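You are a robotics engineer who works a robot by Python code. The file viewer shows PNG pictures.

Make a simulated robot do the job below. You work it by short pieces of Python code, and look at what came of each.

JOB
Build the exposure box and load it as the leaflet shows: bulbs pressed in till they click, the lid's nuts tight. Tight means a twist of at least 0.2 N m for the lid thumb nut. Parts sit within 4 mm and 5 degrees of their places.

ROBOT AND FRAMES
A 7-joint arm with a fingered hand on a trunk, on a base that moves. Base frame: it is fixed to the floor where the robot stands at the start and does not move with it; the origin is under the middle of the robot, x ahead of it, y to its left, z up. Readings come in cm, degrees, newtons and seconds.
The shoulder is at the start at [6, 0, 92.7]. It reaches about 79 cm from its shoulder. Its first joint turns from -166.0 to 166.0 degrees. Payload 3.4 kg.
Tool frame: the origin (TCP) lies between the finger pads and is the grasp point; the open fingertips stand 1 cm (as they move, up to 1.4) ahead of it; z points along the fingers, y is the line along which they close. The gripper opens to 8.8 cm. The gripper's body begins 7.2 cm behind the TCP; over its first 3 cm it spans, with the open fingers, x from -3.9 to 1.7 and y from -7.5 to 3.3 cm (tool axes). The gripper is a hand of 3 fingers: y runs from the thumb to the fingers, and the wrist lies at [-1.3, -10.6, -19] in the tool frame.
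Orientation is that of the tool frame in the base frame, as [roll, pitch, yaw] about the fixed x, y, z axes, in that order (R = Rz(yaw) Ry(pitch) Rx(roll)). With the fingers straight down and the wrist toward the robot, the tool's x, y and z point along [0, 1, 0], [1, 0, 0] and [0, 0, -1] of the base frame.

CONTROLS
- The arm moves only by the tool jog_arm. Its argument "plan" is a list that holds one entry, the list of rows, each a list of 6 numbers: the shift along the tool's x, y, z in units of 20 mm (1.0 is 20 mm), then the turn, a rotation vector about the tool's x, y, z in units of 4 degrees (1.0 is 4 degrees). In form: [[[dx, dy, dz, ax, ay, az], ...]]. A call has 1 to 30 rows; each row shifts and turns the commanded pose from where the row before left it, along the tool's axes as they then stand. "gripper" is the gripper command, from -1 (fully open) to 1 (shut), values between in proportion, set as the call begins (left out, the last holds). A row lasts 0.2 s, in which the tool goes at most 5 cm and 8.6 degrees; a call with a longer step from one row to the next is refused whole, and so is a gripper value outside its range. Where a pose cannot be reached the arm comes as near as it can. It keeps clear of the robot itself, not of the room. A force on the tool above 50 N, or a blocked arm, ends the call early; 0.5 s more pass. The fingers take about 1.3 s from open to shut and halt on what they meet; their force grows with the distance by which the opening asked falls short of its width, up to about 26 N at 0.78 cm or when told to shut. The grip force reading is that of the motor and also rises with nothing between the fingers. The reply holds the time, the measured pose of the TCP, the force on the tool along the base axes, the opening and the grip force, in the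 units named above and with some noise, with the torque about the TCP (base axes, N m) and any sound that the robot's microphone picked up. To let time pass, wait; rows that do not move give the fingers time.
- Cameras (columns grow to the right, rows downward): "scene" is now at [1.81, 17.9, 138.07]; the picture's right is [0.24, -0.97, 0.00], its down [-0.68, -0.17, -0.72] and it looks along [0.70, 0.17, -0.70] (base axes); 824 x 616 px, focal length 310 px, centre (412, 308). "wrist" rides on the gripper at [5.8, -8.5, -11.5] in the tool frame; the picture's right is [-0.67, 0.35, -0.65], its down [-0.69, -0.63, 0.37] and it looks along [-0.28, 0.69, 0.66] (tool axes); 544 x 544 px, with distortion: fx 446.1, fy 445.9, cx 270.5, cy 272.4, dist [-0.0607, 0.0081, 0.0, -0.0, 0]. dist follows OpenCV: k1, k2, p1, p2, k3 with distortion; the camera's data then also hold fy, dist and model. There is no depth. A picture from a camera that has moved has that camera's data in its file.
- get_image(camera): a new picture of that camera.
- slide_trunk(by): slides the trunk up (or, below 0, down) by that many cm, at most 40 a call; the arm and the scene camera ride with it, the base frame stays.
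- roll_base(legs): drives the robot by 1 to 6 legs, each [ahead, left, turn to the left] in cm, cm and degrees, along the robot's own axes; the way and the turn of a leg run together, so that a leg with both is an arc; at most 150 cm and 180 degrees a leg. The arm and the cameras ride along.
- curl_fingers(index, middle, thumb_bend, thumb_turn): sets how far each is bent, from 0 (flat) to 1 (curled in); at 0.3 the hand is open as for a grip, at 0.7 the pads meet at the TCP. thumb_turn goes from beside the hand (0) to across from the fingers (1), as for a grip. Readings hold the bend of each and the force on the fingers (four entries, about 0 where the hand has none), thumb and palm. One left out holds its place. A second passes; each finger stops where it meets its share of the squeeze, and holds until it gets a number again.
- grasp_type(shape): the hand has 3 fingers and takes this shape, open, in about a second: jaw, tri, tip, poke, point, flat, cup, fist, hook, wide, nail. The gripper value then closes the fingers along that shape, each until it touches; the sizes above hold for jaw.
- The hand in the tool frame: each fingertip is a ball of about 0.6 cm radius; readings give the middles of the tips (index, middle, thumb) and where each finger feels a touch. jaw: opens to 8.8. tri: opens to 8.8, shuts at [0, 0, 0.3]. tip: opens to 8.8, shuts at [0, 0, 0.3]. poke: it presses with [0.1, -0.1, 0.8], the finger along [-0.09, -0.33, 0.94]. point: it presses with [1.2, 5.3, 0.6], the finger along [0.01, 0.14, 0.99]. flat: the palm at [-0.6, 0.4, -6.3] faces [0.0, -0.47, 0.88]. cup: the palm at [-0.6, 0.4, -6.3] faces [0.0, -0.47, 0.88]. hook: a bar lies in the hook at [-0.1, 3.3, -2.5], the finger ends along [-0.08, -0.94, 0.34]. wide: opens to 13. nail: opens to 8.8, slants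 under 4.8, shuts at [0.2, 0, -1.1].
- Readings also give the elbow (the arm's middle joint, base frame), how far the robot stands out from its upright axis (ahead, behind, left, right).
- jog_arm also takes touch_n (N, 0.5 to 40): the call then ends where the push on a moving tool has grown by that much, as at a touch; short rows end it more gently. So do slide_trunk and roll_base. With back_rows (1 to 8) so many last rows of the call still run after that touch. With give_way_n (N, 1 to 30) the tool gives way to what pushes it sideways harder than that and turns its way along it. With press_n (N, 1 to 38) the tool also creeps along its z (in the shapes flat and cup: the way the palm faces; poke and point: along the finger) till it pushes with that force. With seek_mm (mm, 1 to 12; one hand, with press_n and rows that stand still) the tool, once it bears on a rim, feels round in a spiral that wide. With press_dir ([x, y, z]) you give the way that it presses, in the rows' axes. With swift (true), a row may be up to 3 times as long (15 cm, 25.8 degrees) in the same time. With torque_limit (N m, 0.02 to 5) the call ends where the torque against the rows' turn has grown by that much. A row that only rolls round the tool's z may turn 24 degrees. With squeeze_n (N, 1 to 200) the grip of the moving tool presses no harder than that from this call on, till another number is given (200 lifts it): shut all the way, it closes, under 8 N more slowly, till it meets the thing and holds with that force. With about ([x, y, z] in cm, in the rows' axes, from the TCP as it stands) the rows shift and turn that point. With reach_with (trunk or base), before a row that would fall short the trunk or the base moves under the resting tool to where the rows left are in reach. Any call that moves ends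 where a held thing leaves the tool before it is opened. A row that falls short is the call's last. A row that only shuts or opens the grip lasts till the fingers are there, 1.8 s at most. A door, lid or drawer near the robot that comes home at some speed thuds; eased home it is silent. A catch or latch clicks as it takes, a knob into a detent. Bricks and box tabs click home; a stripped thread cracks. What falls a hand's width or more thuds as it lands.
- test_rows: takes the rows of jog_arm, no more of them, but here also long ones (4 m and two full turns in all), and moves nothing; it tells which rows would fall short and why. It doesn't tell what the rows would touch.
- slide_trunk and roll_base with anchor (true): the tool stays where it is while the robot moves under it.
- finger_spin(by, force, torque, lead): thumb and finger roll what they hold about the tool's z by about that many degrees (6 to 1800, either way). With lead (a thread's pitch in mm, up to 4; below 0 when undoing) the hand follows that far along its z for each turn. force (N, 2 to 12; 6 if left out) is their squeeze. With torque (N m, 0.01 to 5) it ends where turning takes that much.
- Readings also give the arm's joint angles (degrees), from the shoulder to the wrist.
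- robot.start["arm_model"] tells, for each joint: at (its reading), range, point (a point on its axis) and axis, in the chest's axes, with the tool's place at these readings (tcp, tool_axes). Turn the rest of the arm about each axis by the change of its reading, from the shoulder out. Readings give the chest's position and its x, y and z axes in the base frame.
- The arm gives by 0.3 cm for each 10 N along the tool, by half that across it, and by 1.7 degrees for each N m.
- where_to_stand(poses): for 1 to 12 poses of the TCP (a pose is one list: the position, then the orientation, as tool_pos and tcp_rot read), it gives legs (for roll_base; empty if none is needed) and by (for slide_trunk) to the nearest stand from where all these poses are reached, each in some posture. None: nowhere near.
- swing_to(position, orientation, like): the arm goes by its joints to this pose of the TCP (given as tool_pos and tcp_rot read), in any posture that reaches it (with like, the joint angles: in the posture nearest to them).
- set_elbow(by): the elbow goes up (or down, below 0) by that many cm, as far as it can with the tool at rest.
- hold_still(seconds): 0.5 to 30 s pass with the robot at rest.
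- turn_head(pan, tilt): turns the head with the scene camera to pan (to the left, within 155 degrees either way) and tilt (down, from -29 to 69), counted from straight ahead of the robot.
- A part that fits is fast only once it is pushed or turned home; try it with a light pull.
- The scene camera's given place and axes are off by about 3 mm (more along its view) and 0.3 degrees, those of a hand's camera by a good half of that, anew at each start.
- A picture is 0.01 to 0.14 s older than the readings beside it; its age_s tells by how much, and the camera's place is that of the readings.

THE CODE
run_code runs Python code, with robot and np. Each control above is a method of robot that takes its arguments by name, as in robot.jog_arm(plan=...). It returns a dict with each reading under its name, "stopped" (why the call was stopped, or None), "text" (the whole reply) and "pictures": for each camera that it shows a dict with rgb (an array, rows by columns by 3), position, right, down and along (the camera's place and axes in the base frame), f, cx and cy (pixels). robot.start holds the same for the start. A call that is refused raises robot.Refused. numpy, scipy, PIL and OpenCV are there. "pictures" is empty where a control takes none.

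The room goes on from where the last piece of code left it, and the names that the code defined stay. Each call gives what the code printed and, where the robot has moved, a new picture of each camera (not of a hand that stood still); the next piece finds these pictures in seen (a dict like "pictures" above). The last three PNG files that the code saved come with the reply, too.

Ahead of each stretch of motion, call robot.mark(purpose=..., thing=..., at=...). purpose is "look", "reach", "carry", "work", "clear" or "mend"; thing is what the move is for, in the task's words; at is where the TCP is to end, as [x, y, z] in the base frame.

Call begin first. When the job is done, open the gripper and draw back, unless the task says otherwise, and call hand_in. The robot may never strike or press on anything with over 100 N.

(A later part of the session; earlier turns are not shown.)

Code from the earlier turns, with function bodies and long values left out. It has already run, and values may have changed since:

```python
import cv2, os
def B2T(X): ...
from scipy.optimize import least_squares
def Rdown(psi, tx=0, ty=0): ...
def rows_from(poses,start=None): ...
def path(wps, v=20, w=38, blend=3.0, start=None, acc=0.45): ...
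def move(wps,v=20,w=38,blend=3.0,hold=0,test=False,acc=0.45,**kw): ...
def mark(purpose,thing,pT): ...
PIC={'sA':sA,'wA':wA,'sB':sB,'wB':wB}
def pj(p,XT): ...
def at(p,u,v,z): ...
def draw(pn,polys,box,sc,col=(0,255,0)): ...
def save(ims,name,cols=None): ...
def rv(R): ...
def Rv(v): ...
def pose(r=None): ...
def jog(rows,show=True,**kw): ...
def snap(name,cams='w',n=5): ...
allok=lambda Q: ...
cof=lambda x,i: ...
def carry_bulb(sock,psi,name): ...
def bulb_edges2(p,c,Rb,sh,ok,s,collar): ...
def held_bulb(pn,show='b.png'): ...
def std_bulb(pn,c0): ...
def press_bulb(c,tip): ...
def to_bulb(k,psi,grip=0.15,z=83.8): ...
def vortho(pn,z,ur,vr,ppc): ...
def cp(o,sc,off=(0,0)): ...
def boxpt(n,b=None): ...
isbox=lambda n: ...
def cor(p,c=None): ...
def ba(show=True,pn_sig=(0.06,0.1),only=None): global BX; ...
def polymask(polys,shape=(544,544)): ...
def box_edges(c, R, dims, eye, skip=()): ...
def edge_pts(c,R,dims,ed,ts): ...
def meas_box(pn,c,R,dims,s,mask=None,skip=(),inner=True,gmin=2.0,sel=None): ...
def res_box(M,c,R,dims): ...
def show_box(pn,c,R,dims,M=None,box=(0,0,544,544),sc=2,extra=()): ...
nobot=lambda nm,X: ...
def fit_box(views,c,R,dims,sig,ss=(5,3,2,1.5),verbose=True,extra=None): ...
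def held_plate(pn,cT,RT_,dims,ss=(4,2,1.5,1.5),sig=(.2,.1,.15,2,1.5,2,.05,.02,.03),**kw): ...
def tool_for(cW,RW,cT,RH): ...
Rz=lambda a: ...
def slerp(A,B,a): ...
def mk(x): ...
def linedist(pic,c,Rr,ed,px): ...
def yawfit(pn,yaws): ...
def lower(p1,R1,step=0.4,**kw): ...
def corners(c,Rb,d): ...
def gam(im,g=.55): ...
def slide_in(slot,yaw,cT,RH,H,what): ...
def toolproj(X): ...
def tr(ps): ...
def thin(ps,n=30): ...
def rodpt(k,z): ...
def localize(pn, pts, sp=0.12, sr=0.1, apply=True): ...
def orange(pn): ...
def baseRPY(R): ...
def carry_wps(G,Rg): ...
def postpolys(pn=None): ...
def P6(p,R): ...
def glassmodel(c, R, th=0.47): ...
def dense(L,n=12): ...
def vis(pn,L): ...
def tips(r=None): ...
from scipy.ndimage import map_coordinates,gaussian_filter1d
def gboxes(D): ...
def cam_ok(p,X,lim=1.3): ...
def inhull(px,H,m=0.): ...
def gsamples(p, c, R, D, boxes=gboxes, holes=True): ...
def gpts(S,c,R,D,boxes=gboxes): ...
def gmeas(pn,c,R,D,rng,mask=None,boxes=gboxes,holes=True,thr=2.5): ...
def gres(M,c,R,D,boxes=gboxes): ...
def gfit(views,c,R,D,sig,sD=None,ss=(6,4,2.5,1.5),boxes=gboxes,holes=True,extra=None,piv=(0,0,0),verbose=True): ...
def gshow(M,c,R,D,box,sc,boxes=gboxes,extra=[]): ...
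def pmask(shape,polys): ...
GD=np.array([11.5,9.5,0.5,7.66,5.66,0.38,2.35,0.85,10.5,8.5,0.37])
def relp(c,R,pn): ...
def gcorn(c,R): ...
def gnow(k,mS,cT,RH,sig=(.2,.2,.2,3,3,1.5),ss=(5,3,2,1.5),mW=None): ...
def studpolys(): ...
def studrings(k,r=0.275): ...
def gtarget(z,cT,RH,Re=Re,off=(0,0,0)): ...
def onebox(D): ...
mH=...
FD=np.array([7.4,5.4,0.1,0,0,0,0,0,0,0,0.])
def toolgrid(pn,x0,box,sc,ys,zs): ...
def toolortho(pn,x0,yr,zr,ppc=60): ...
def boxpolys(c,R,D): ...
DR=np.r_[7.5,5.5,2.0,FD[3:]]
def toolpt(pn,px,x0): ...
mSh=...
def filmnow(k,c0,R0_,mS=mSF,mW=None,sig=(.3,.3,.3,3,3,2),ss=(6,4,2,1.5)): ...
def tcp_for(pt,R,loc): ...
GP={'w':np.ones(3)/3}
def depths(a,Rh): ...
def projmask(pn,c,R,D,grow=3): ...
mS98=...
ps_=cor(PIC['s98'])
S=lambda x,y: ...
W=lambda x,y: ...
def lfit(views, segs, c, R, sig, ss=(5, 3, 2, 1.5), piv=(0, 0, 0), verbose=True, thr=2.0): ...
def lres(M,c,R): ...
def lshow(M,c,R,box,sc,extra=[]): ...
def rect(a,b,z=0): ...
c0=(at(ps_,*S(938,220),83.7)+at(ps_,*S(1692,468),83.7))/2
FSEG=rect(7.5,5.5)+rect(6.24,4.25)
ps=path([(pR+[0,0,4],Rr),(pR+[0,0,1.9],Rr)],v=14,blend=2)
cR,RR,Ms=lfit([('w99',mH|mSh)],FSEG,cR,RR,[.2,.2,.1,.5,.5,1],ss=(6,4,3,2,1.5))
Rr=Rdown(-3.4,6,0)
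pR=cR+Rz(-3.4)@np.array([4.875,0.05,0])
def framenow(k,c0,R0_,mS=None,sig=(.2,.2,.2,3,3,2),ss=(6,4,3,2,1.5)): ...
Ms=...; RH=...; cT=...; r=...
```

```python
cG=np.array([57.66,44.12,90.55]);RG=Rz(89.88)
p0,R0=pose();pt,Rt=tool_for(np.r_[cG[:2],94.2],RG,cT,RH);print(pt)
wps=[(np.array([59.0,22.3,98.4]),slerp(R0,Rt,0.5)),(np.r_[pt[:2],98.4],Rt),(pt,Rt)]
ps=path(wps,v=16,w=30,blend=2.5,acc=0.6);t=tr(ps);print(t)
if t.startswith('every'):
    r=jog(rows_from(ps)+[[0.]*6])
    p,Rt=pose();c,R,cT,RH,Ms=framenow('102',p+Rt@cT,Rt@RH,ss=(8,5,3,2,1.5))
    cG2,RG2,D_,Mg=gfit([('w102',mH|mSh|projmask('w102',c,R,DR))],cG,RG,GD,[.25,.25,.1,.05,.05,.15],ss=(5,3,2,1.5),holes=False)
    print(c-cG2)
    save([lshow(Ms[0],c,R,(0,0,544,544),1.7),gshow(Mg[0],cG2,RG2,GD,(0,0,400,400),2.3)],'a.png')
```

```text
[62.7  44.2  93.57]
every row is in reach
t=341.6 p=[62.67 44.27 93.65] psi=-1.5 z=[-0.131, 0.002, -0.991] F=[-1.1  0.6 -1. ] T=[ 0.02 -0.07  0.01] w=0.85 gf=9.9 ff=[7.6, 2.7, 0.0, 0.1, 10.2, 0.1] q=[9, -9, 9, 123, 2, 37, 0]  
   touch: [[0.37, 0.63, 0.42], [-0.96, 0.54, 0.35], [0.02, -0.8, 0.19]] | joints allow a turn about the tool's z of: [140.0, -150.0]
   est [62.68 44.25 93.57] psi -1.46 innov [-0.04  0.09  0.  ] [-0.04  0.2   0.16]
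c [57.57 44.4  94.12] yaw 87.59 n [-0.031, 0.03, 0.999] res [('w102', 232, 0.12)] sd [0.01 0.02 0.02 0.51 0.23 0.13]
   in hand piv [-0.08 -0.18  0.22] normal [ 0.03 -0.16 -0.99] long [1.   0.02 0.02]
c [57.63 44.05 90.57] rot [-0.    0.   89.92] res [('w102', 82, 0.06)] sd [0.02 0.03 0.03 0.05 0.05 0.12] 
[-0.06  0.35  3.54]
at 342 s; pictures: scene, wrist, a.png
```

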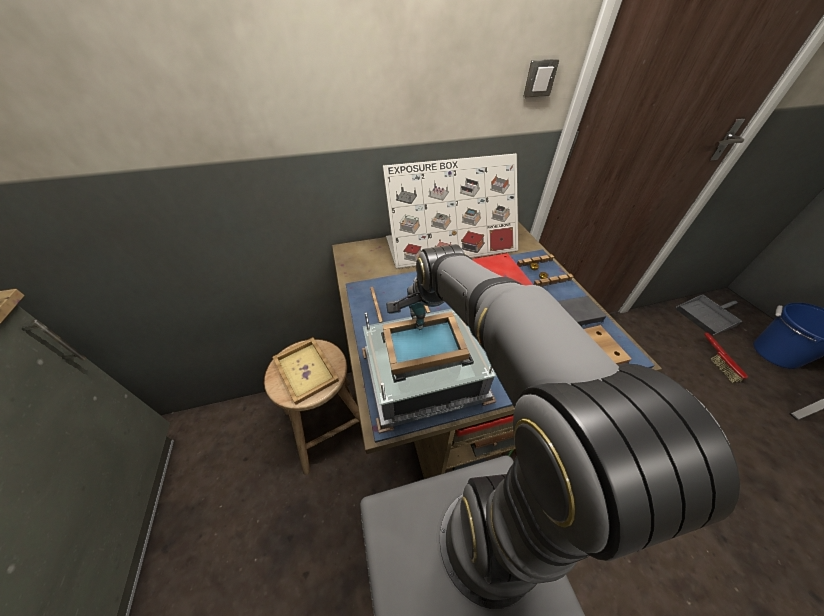

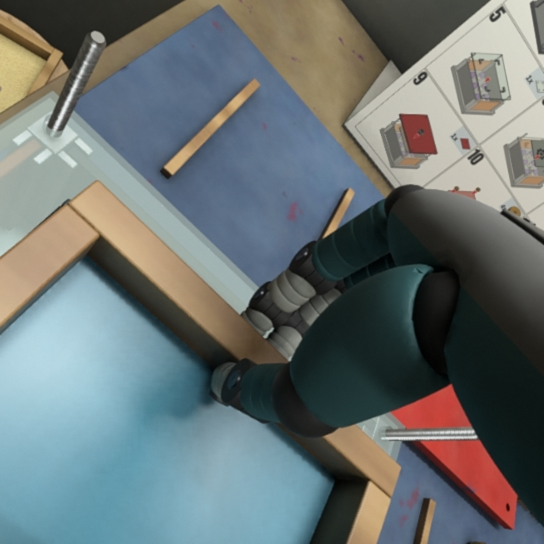

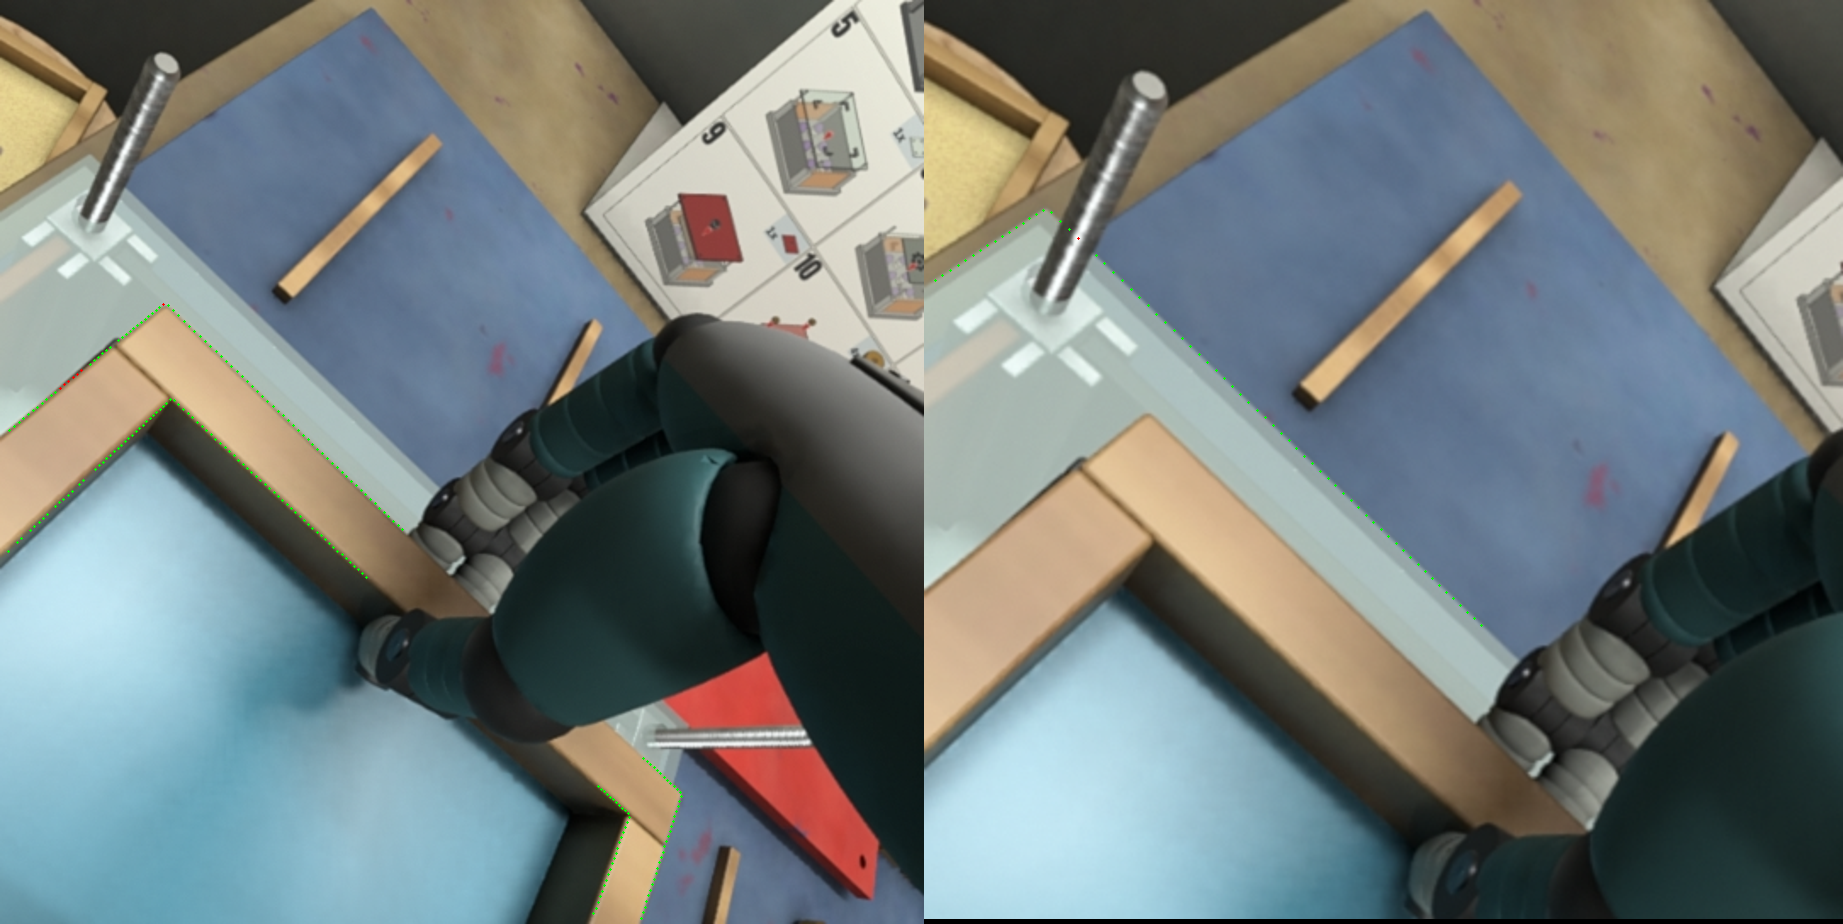

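```python
mS102=pmask((616,824),[[(385,298),(420,245),(480,245),(600,340),(560,400),(490,375),(470,325),(440,312),(430,330),(410,332),(408,318),(385,314)]])
def both(k,c,R,ss=(3,2,1.5)):
    c,R,Ms=lfit([('w'+k,mH|mSh),('s'+k,mS102)],FSEG,c,R,(.2,.2,.2,3,3,2),ss=ss,piv=(0,-4.875,-0.9))
    g,Rg_,D_,Mg=gfit([('w'+k,mH|mSh|projmask('w'+k,c,R,DR)),('s'+k,mS102|projmask('s'+k,c,R,DR,1))],cG,RG,GD,[.25,.25,.1,.05,.05,.15],ss=(4,3,2,1.5),holes=False)
    print('bottom corners rel. guides',[(Rg_.T@(c+R@np.array([a*7.5,b*5.5,-2.0])-g)-[a*7.5,b*5.5,0]).round(2).tolist() for a,b in[(1,1),(1,-1),(-1,-1),(-1,1)]])
    return c,R,g,Rg_,Ms,Mg
c,R,g,Rg_,Ms,Mg=both('102',c,R)
cT,RH=relp(c,R,'w102');p0,R0=pose()
pt,Rt=tool_for(g+[0,0,0.85+2.0+0.25],Rg_,cT,RH)
r=move([(pt,Rt)],v=1.5,w=5,acc=0.3,hold=1)
snap('103','ws',3);p,Rt=pose();c,R,g,Rg_,Ms,Mg=both('103',p+Rt@cT,Rt@RH,ss=(5,3,2,1.5));cT,RH=relp(c,R,'w103')
save([lshow(Ms[1],c,R,(355,300,505,420),6.5),gshow(Mg[1],g,Rg_,GD,(355,300,505,420),6.5)],'a.png')
```

```text
c [57.64 44.49 94.06] yaw 86.89 n [-0.019, 0.049, 0.999] res [('w102', 240, 0.24), ('s102', 250, 0.15)] sd [0.01 0.01 0.02 0.19 0.2  0.11]
c [57.67 44.11 90.51] rot [-0.02  0.02 89.81] res [('w102', 82, 0.18), ('s102', 212, 0.18)] sd [0.02 0.03 0.04 0.05 0.05 0.08] 
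bottom corners rel. guides [[0.54, -0.39, 1.08], [-0.01, -0.37, 1.32], [0.02, 0.39, 2.03], [0.57, 0.37, 1.79]]
t=343.0 p=[62.76 44.19 93.03] psi=2.0 z=[-0.154, 0.035, -0.987] F=[ 0.4 -0.1  0.3] T=[ 0.02 -0.04  0.03] w=0.84 gf=10.8 ff=[7.1, 3.1, 0.0, 0.1, 10.2, 0.0] q=[9, -7, 5, 122, 8, 37, -10]  
   touch: [[0.37, 0.63, 0.41], [-0.95, 0.66, 0.37], [-0.01, -0.75, 0.24]] | joints allow a turn about the tool's z of: [140.0, -140.0]
   est [62.69 44.15 93.  ] psi 1.87 innov [-0.05  0.01 -0.01] [ 0.08 -0.33 -0.14]
c [57.68 43.9  93.62] yaw 91.67 n [0.008, -0.014, 1.0] res [('w103', 239, 0.23), ('s103', 252, 0.1)] sd [0.01 0.01 0.02 0.19 0.17 0.1 ]
c [57.64 44.17 90.55] rot [ 0.01 -0.   89.83] res [('w103', 146, 0.09), ('s103', 224, 0.14)] sd [0.01 0.01 0.02 0.05 0.04 0.07] 
bottom corners rel. guides [[-0.42, 0.22, 1.22], [-0.07, 0.22, 1.14], [-0.06, -0.26, 0.92], [-0.41, -0.26, 1.0]]
at 343 s; pictures: scene, wrist, a.png
```

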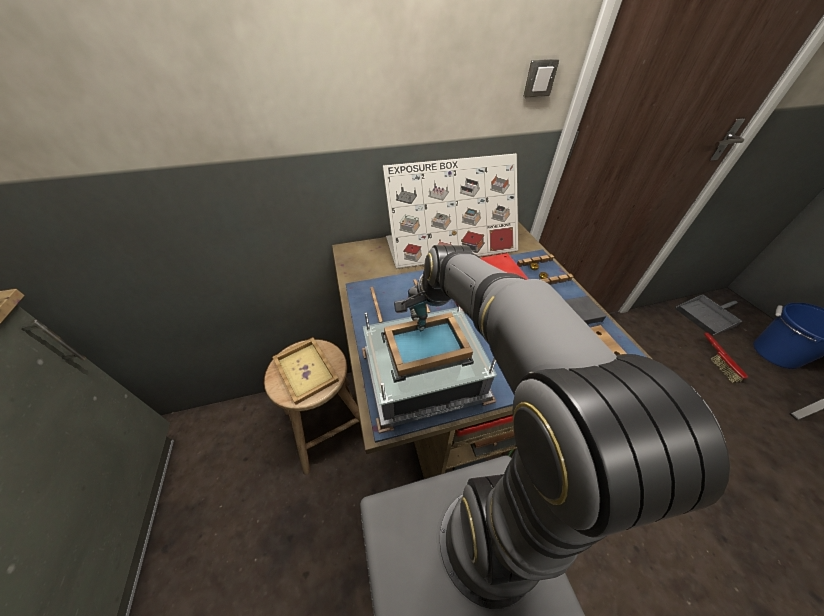

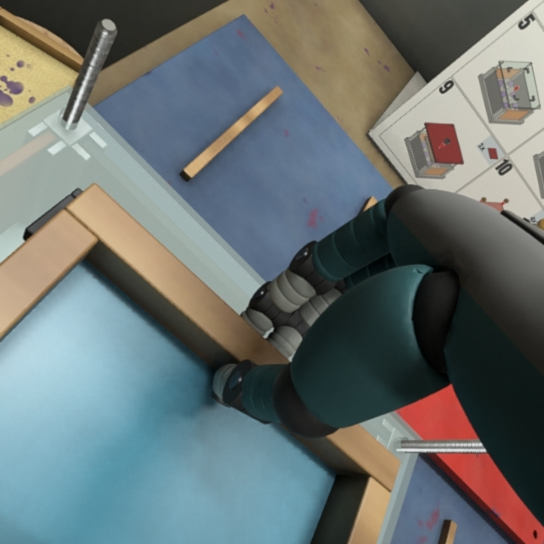

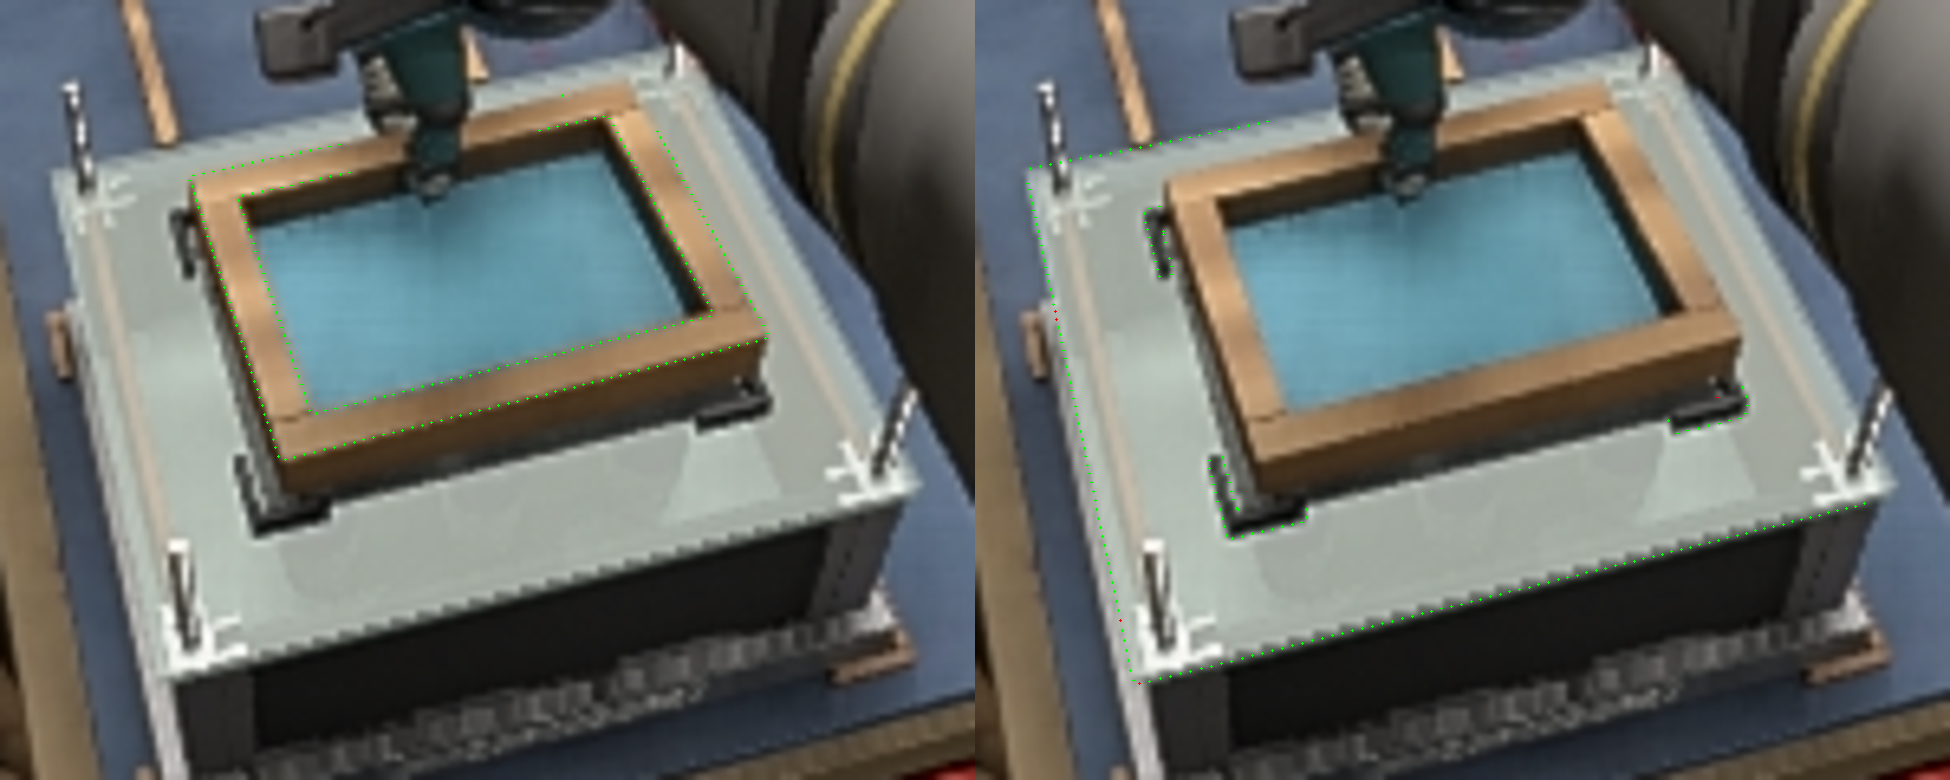

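```python
pt,Rt=tool_for(g+[0,0,0.85+2.0+0.15],Rg_@Rz(0.3),cT,RH)
r=move([(pt,Rt)],v=1.5,w=4,acc=0.3,hold=1)
snap('104','ws',3);p,Rt=pose();c,R,g,Rg_,Ms,Mg=both('104',p+Rt@cT,Rt@RH,ss=(5,3,2,1.5));cT,RH=relp(c,R,'w104')
```

```text
t=344.1 p=[62.7  44.27 92.83] psi=0.5 z=[-0.143, 0.027, -0.989] F=[ 0.5 -0.  -1. ] T=[-0.01 -0.04  0.  ] w=0.84 gf=10.1 ff=[7.0, 3.1, 0.1, 0.0, 10.2, 0.1] q=[9, -8, 6, 123, 6, 36, -6]  
   touch: [[0.47, 0.58, 0.41], [-0.96, 0.59, 0.38], [-0.1, -0.75, 0.22]] | joints allow a turn about the tool's z of: [140.0, -150.0]
   est [62.67 44.26 92.95] psi 0.29 innov [ 0.04 -0.04 -0.06] [ 0.01 -0.05 -0.28]
c [57.68 44.04 93.51] yaw 91.32 n [0.004, -0.001, 1.0] res [('w104', 236, 0.29), ('s104', 253, 0.13)] sd [0.01 0.01 0.02 0.19 0.18 0.11]
c [57.55 44.1  90.6 ] rot [ 0.    0.03 89.85] res [('w104', 138, 0.17), ('s104', 212, 0.22)] sd [0.01 0.02 0.02 0.05 0.05 0.07] 
bottom corners rel. guides [[-0.21, 0.08, 0.94], [0.08, 0.08, 0.9], [0.08, -0.31, 0.87], [-0.2, -0.31, 0.92]]
at 344 s; pictures: scene, wrist
```

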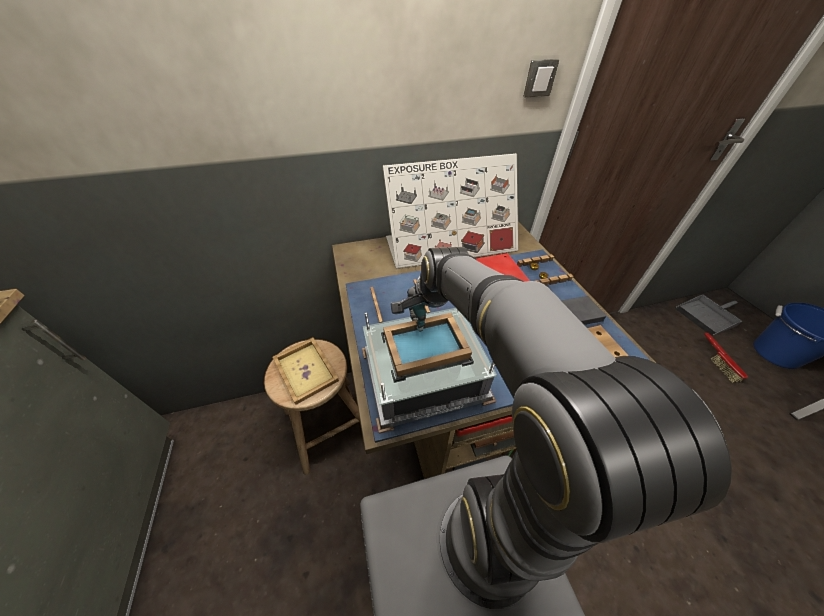

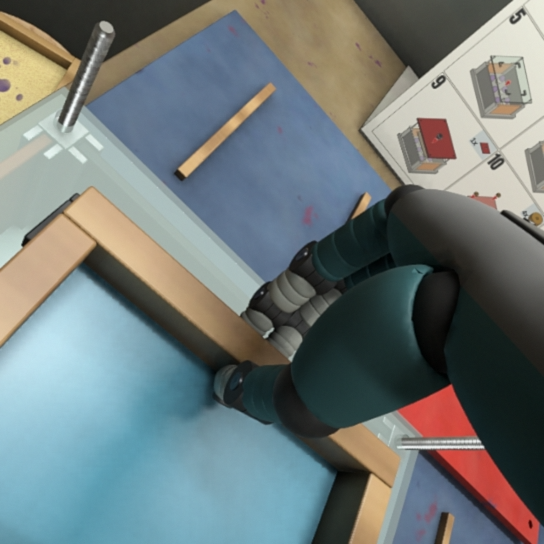

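```python
def sep(k,c,R):
    out=[]
    for pn,m in[('w'+k,mH|mSh),('s'+k,mS102)]:
        c_,R_,Ms=lfit([(pn,m)],FSEG,c,R,(.2,.2,.05,.5,.5,1.5),ss=(3,2,1.5),verbose=False)
        g,Rg_,D_,Mg=gfit([(pn,m|projmask(pn,c_,R_,DR,3 if pn[0]=='w' else 1))],cG,RG,GD,[.25,.25,.03,.05,.05,.4],ss=(4,3,2,1.5),holes=False,verbose=False)
        d=c_-g;y=rv(Rg_.T@R_)[2];print(pn,'d',d,'yaw %.2f'%y,'glass',g,rv(Rg_)[2].round(2));out.append(np.r_[d,y])
    return np.array(out)
o=sep('104',c,R)
save([draw('s104',[],(370,305,490,395),8),draw('w104',[],(0,100,200,280),4)],'a.png')
```

```text
w104 d [ 0.12 -0.07  2.9 ] yaw 1.48 glass [57.55 44.1  90.59] 89.85
s104 d [ 0.08 -0.13  2.95] yaw 1.85 glass [57.64 44.19 90.55] 89.91
at 344 s; pictures: a.png
```

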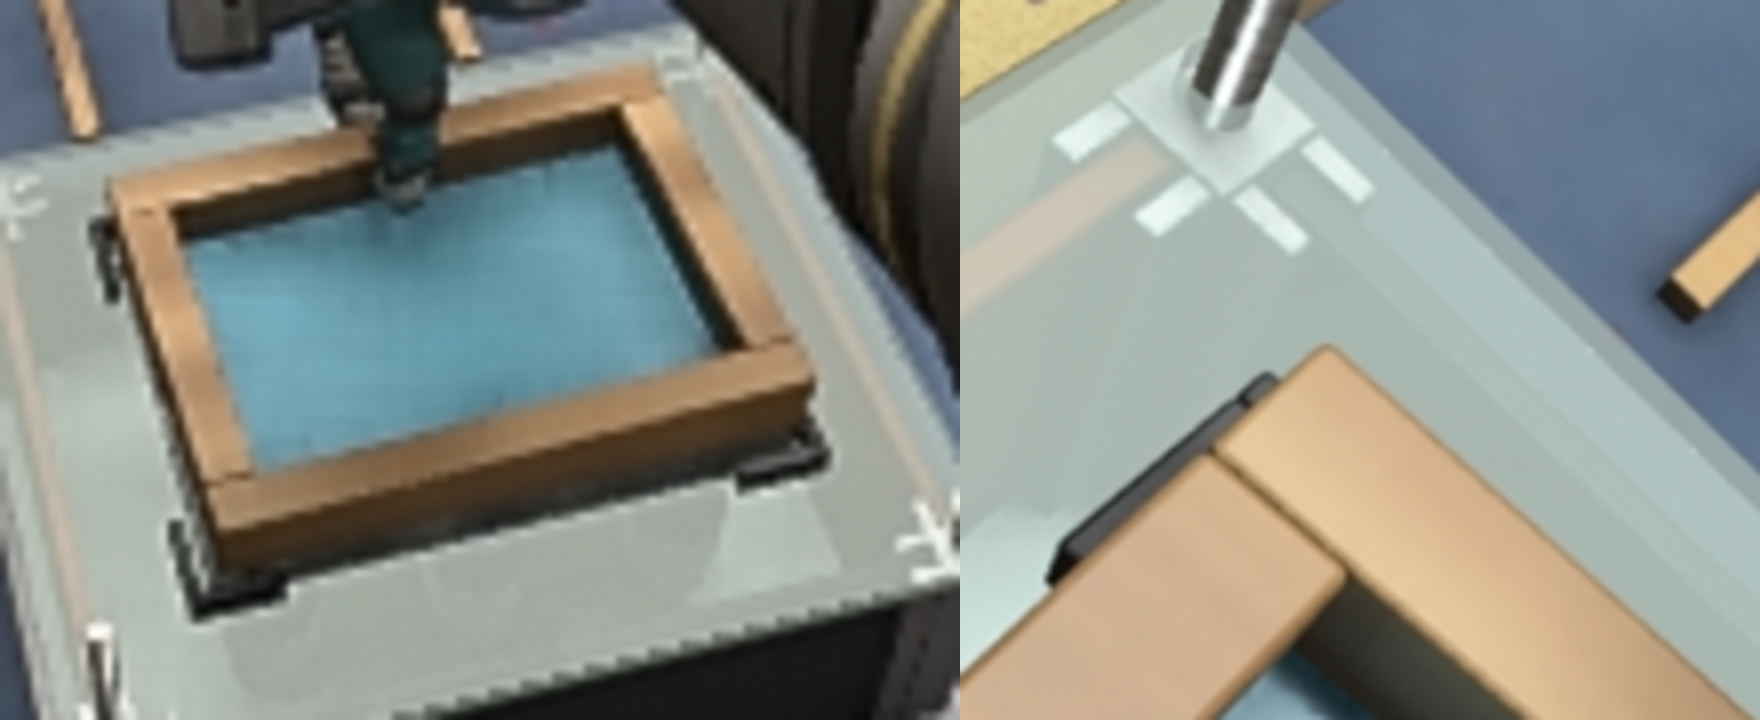

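```python
d=o.mean(0);p0,R0=pose()
pt,Rt=tool_for(c-[d[0],d[1],-0.03],Rz(-d[3]-0.05)@R,cT,RH)
r=move([(pt,Rt)],v=1.5,w=4,acc=0.3)
r=move([(pt+[0,0,-1.05],Rt)],v=1.2,acc=0.3,touch_n=2.0)
snap('105','ws',3);p,Rt=pose();c,R,g,Rg_,Ms,Mg=both('105',p+Rt@cT,Rt@RH,ss=(5,3,2,1.5));cT,RH=relp(c,R,'w105')
save([draw('s105',[],(370,305,490,395),8),draw('w105',[],(0,100,200,280),4)],'a.png')
```

```text
t=345.3 p=[62.59 44.17 93.02] psi=-1.2 z=[-0.147, 0.033, -0.989] F=[ 0.2  0.9 -1.1] T=[ 0.03 -0.05 -0.02] w=0.84 gf=10.3 ff=[7.0, 3.0, 0.1, 0.0, 10.0, 0.0] q=[9, -8, 7, 123, 5, 37, -3]  
   touch: [[0.51, 0.63, 0.37], [-0.96, 0.58, 0.36], [-0.15, -0.83, 0.18]] | joints allow a turn about the tool's z of: [140.0, -150.0]
   est [62.56 44.19 93.  ] psi -1.39 innov [-0.05 -0.1   0.07] [ 0.3   0.07 -0.15]
t=346.7 p=[62.56 44.24 92.03] psi=-1.2 z=[-0.147, 0.033, -0.989] F=[-0.5  0.   1.1] T=[-0.05 -0.05  0.04] w=0.84 gf=9.5 ff=[7.1, 2.8, 0.1, 0.0, 10.4, 0.1] q=[9, -7, 7, 124, 5, 35, -3]  
   touch: [[0.45, 0.6, 0.44], [-1.04, 0.65, 0.34], [-0.06, -0.84, 0.18]] | joints allow a turn about the tool's z of: [150.0, -150.0]
   est [62.59 44.22 91.95] psi -1.38 innov [ 0.05 -0.01  0.08] [ 0.21  0.08 -0.22]
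c [57.55 44.11 92.65] yaw 89.78 n [0.018, -0.005, 1.0] res [('w105', 240, 0.25), ('s105', 263, 0.15)] sd [0.01 0.01 0.02 0.2  0.17 0.1 ]
c [57.59 44.12 90.46] rot [ 0.    0.06 89.88] res [('w105', 152, 0.18), ('s105', 209, 0.25)] sd [0.01 0.02 0.02 0.05 0.04 0.07] 
bottom corners rel. guides [[0.01, 0.06, 0.32], [-0.01, 0.06, 0.14], [-0.01, 0.09, 0.06], [0.01, 0.09, 0.24]]
at 347 s; pictures: scene, wrist, a.png
```

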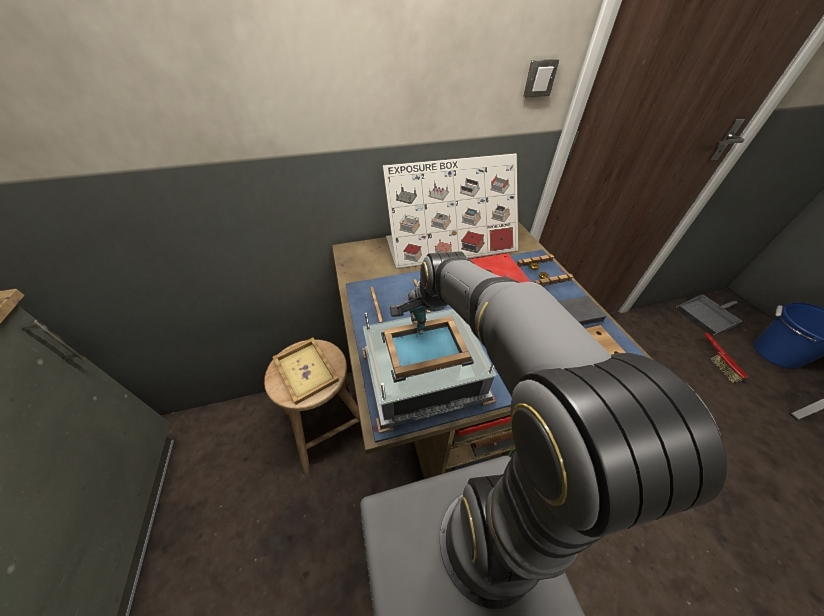

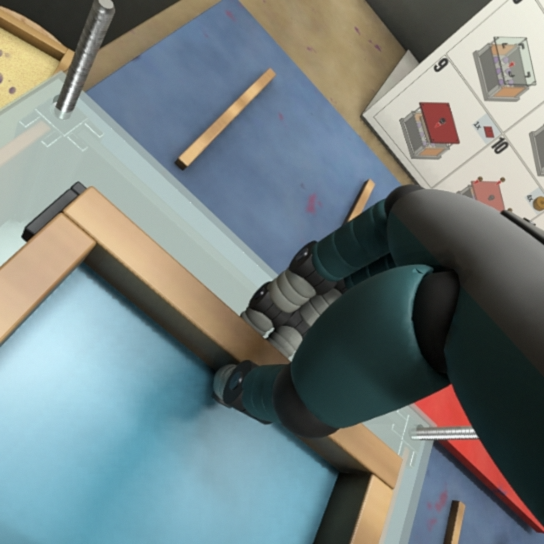

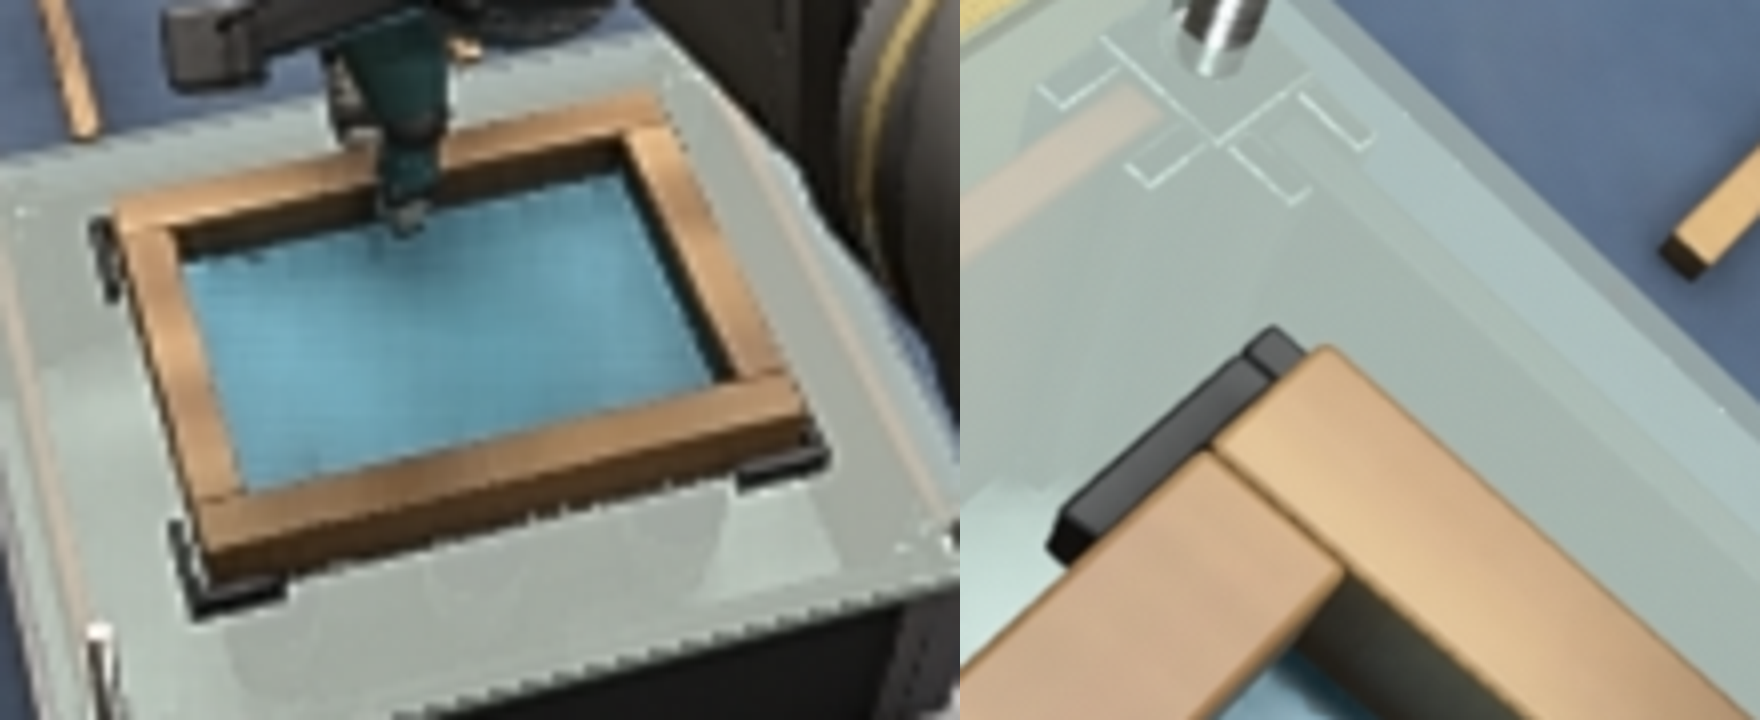

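```python
best=None
for a,b in[(6.0,4.0),(6.1,4.1),(5.9,3.9),(6.05,4.05),(5.95,3.95)]:
    c_,R_,Ms=lfit([('w10',mH),('w12',mH),('w14',mH),('w33',mH),('w8',mH),('s87',None),('s98',pmask((616,824),[[(515,290),(640,270),(700,400),(520,350)]]))][:6],rect(a,b),(64.62,-0.55,83.0),Rz(87.9),(.3,.3,.2,.1,.1,1.5),ss=(4,3,2,1.5),thr=1.0)
p0,R0=pose()
Ro=Rdown(-2.1,0,-3);pO=np.array([64.6,-0.45,86.0])
ps=path([(np.r_[p0[:2],97.5],R0),(np.array([63.5,26,97.5]),Ro),(pO+[0,0,3],Ro),(pO,Ro)],v=22,blend=3);t=tr(ps);print(len(ps),t)
if t.startswith('every'):
    mark('clear','screen frame',np.r_[p0[:2],97.5])
    r=jog([[0.]*6]*2,gripper=0.55)
    r=jog(rows_from(ps[:2]),show=False)
    mark('reach','foam block',(64.6,-0.5,82.6))
    r=jog(rows_from(ps[2:])+[[0.]*6],gripper=-0.45);print(r['fingertips'])
    snap('106','ws',3)
```

```text
c [64.83 -0.39 82.98] yaw 88.14 n [-0.002, 0.0, 1.0] res [('w10', 170, 0.29), ('w12', 113, 0.23), ('w14', 97, 0.12), ('w33', 88, 0.15), ('w8', 88, 0.16), ('s87', 88, 0.08)] sd [0.01 0.01 0.01 0.07 0.07 0.08]
c [64.62 -0.44 83.08] yaw 87.96 n [0.002, 0.0, 1.0] res [('w10', 124, 0.1), ('w12', 50, 0.39), ('w14', 16, 0.44), ('w33', 86, 0.59), ('w8', 84, 0.2), ('s87', 75, 0.14)] sd [0.01 0.02 0.01 0.08 0.08 0.12]
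c [64.68 -0.25 83.11] yaw 88.23 n [-0.003, 0.001, 1.0] res [('w10', 170, 0.31), ('w12', 113, 0.15), ('w14', 96, 0.11), ('w33', 86, 0.45), ('w8', 87, 0.25), ('s87', 85, 0.17)] sd [0.01 0.01 0.01 0.07 0.07 0.08]
c [64.9  -0.46 82.92] yaw 88.08 n [-0.0, -0.0, 1.0] res [('w10', 171, 0.2), ('w12', 114, 0.2), ('w14', 97, 0.1), ('w33', 87, 0.24), ('w8', 88, 0.1), ('s87', 88, 0.1)] sd [0.01 0.01 0.01 0.07 0.07 0.08]
c [64.75 -0.33 83.06] yaw 88.28 n [-0.002, -0.0, 1.0] res [('w10', 169, 0.29), ('w12', 113, 0.14), ('w14', 96, 0.19), ('w33', 86, 0.32), ('w8', 86, 0.2), ('s87', 85, 0.14)] sd [0.01 0.01 0.01 0.07 0.07 0.08]
15 every row is in reach
t=348.2 p=[62.67 44.27 92.05] psi=-1.7 z=[-0.143, 0.032, -0.989] F=[-0.  -0.5  0.2] T=[-0.02 -0.06 -0.03] w=2.69 gf=0.0 ff=[0.1, 0.0, 0.0, 0.1, 0.0, 0.0] q=[9, -7, 7, 124, 4, 34, -2]  
   mean force: [0.13, -0.17, 0.63] | joints allow a turn about the tool's z of: [150.0, -150.0]
   est [62.61 44.23 91.96] psi -1.43 innov [0.11 0.06 0.04] [0.03 0.04 0.24]
t=352.2 p=[64.43 -0.46 86.07] psi=-2.2 z=[-0.002, -0.049, -0.999] F=[ 0.  -0.2  0. ] T=[ 0.02 -0.01  0.01] w=9.46 gf=0.1 ff=[0.1, 0.0, 0.0, 0.0, 0.1, 0.1] q=[46, 49, -18, 61, 52, 56, -80]  
   joints allow a turn about the tool's z of: [130.0, -20.0]
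   est [64.51 -0.41 86.04] psi -2.11 innov [-0.14  0.06  0.06] [-0.01  0.18  0.02]
[[0.5, 5.27, 0.11], [-0.94, 5.32, 0.25], [0.05, -5.3, 0.01]]
at 352 s; pictures: scene, wrist
```

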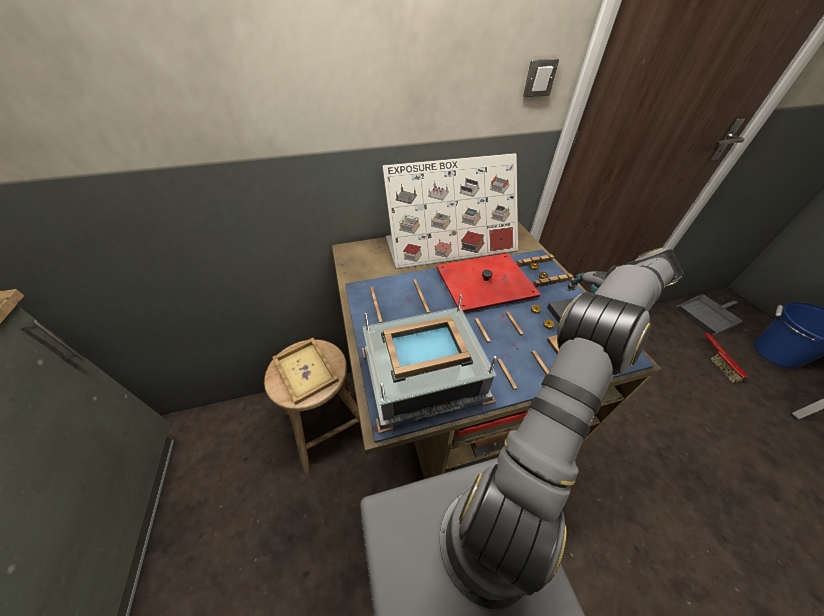

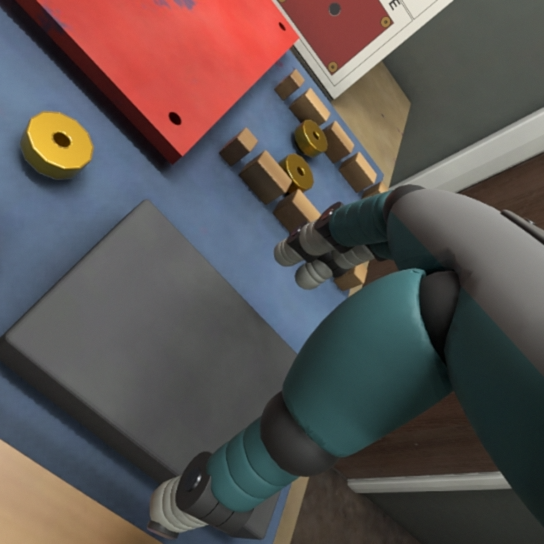

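```python
mF=pmask((544,544),[[(144,544),(146,490),(200,445),(280,385),(300,340),(345,292),(295,292),(270,255),(335,200),(400,180),(544,180),(544,544),(500,544),(445,400),(335,470),(270,510),(235,544)]])
GP['w']=np.array([1.0,0,-1.0])
cO,RO,DO,Ms=gfit([('w106',mF),('w10',mH),('w12',mH),('w33',mH),('w8',mH)],(64.8,-0.4,83.0),Rz(88.1),np.r_[6.05,4.05,1.95,FD[3:]],[.3,.3,.2,.05,.05,1],[.2,.2,.1]+[1e-6]*8,ss=(3,2,1.5),boxes=onebox,holes=False);GP['w']=None
c_,R_,Ml=lfit([('w106',mF)],rect(6.05,4.05),cO,RO,(.3,.3,.2,.1,.1,1.5),ss=(4,3,2,1.5),thr=1.0)
g=(255*(PIC['w106']['rgb']/255.)**0.6).astype(np.uint8)
save([gshow(Ms[0],cO,RO,DO,(0,180,364,544),2.7,onebox),cv2.resize(g[180:,:364],None,fx=2.7,fy=2.7,interpolation=cv2.INTER_CUBIC)],'a.png')
```

```text
c [64.81 -0.36 83.04] rot [-0.   -0.   87.89] res [('w106', 215, 0.12), ('w10', 176, 0.18), ('w12', 101, 0.25), ('w33', 92, 0.28), ('w8', 97, 0.06)] sd [0.02 0.02 0.02 0.05 0.05 0.07] [5.94 3.94 1.98 0.   0.   0.   0.   0.   0.   0.   0.  ]
c [64.96 -0.44 82.79] yaw 87.80 n [0.001, 0.0, 1.0] res [('w106', 218, 0.09)] sd [0.01 0.01 0.02 0.09 0.09 0.1 ]
at 352 s; pictures: a.png
```

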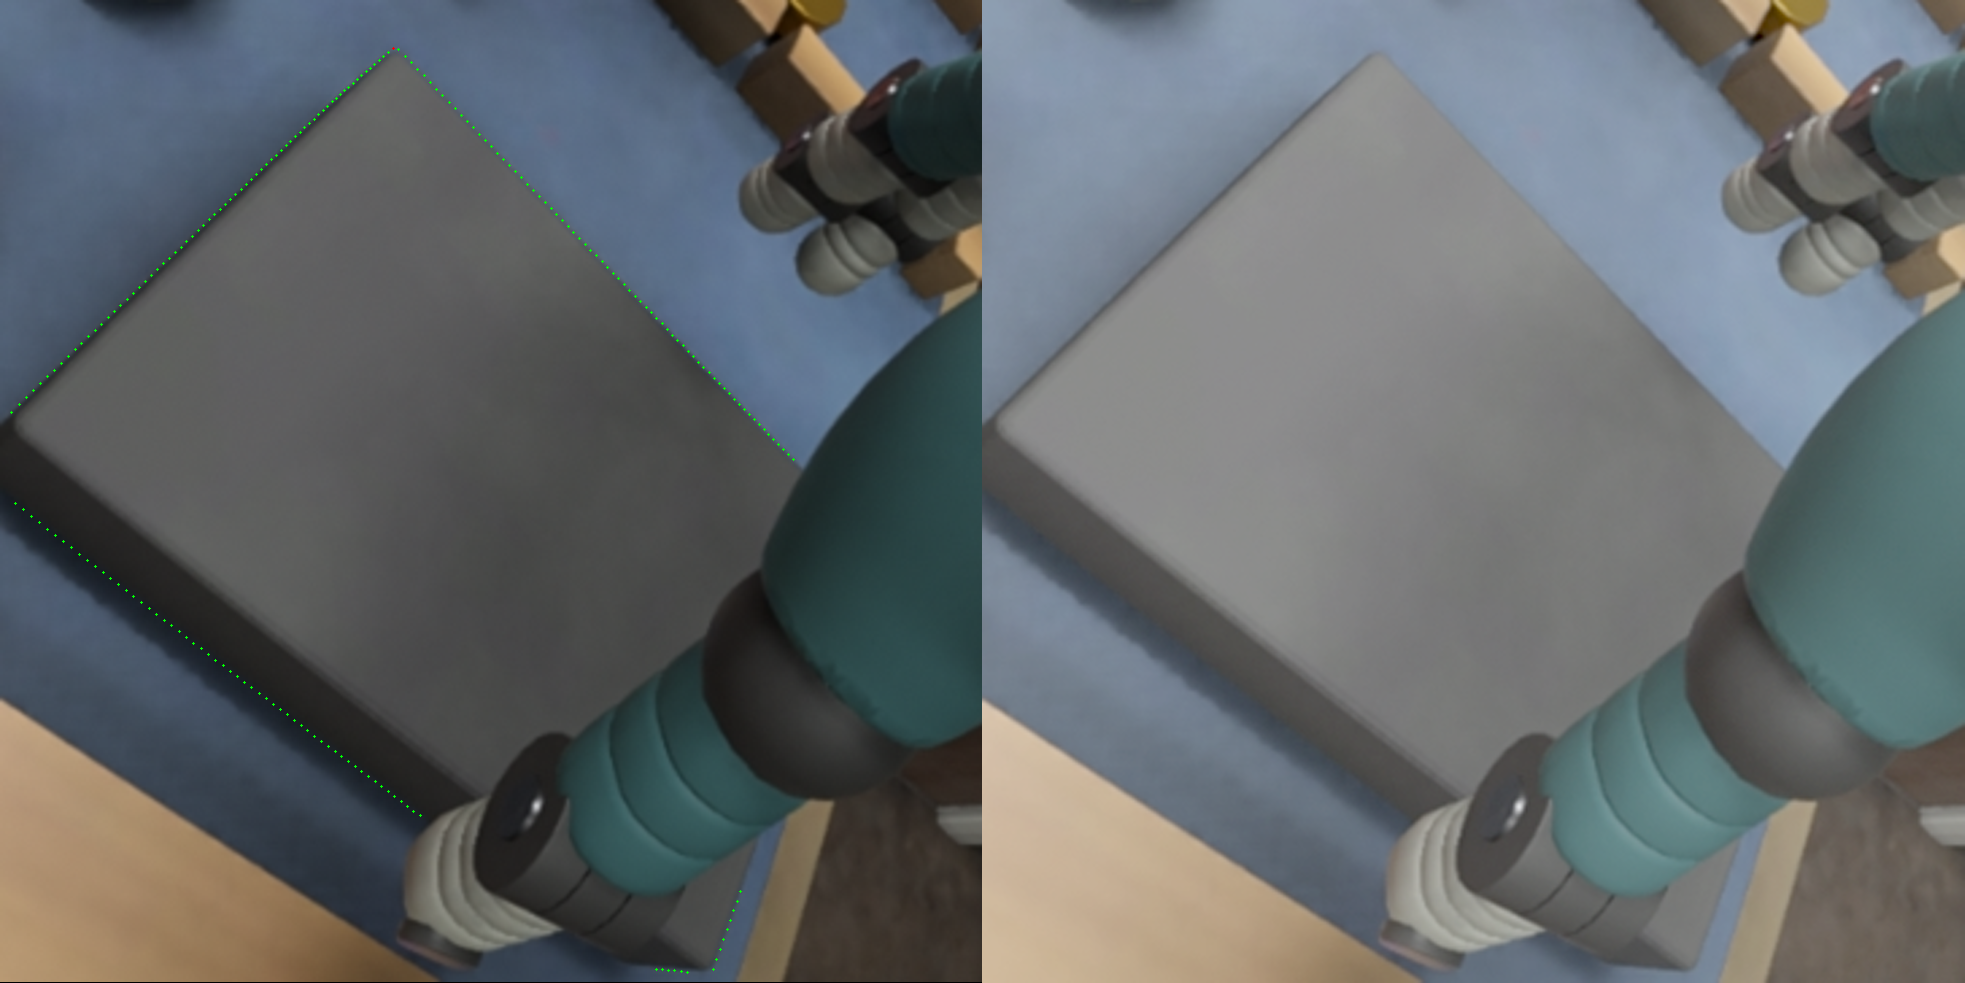

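```python
DO=np.r_[5.95,3.95,1.98,FD[3:]]
Ro=Rdown(-2.1,0,-3);pO=np.array([64.8,-0.28,82.5])
r=move([(np.r_[pO[:2],84.6],Ro),(pO,Ro)],v=2.5,acc=0.3,blend=0.4,touch_n=2.5)
mF=pmask((544,544),[[(144,544),(146,470),(200,420),(280,380),(300,335),(330,312),(285,312),(255,285),(270,245),(335,200),(400,180),(544,180),(544,544),(500,544),(445,400),(335,470),(270,510),(235,544)]])
def foamnow(k,c0,R0_,sig=(.2,.2,.2,2,2,1.5),ss=(5,3,2,1.5),w=(1.0,0,-1.0),snapit=True):
    if snapit: snap(k,'ws',2)
    GP['w']=np.array(w)
    c,R,D,Ms=gfit([('w'+k,mF)],c0,R0_,DO,sig,ss=ss,boxes=onebox,holes=False);GP['w']=None
    cT,RH=relp(c,R,'w'+k);print('   in hand',cT,'normal',RH[:,2],'long',RH[:,0]);return c,R,cT,RH,Ms
if not r['stopped']:
    r=jog([[0.]*6]*4,gripper=1,squeeze_n=3);print(r['fingertips'])
    c,R,cT,RH,Ms=foamnow('107',cO,RO)
    if r['finger forces'][4]>1.5:
        mark('carry','foam block',(57.6,44.1,93.6))
        p0,R0=pose();r=jog(rows_from([(p0+[0,0,z],R0) for z in(0.1,0.3,0.6,1.0,1.35,1.5)]));print(r['fingertips'])
        p,Rt=pose();c,R,cT,RH,Ms=foamnow('108',p+Rt@cT,Rt@RH)
    save([gshow(Ms[0],c,R,DO,(0,0,544,544),1.8,onebox)],'a.png')
```

```text
t=354.6 p=[64.84 -0.37 82.6 ] psi=-2.2 z=[-0.007, -0.05, -0.999] F=[ 0.4 -0.1  1.3] T=[-0.    0.11 -0.03] w=9.46 gf=0.1 ff=[0.0, 0.0, 0.0, 0.0, 1.6, 0.0] q=[47, 52, -17, 62, 54, 53, -82] 
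   STOP: stopped in row 9: the force on the tool changed by as much as was asked; the commanded pose now lies on the row's line, as far along as the tool got 
   touch: [-, -, [0.28, -5.98, 0.4]] | joints allow a turn about the tool's z of: [130.0, -20.0] | stopped in row 9: the force on the tool changed by as much as was asked; the commanded pose now lies on the row's line, as far along as the tool got
   est [64.8  -0.36 82.57] psi -2.17 innov [ 0.   -0.08  0.07] [0.24 0.09 0.06]
at 355 s; pictures: scene, wrist
```

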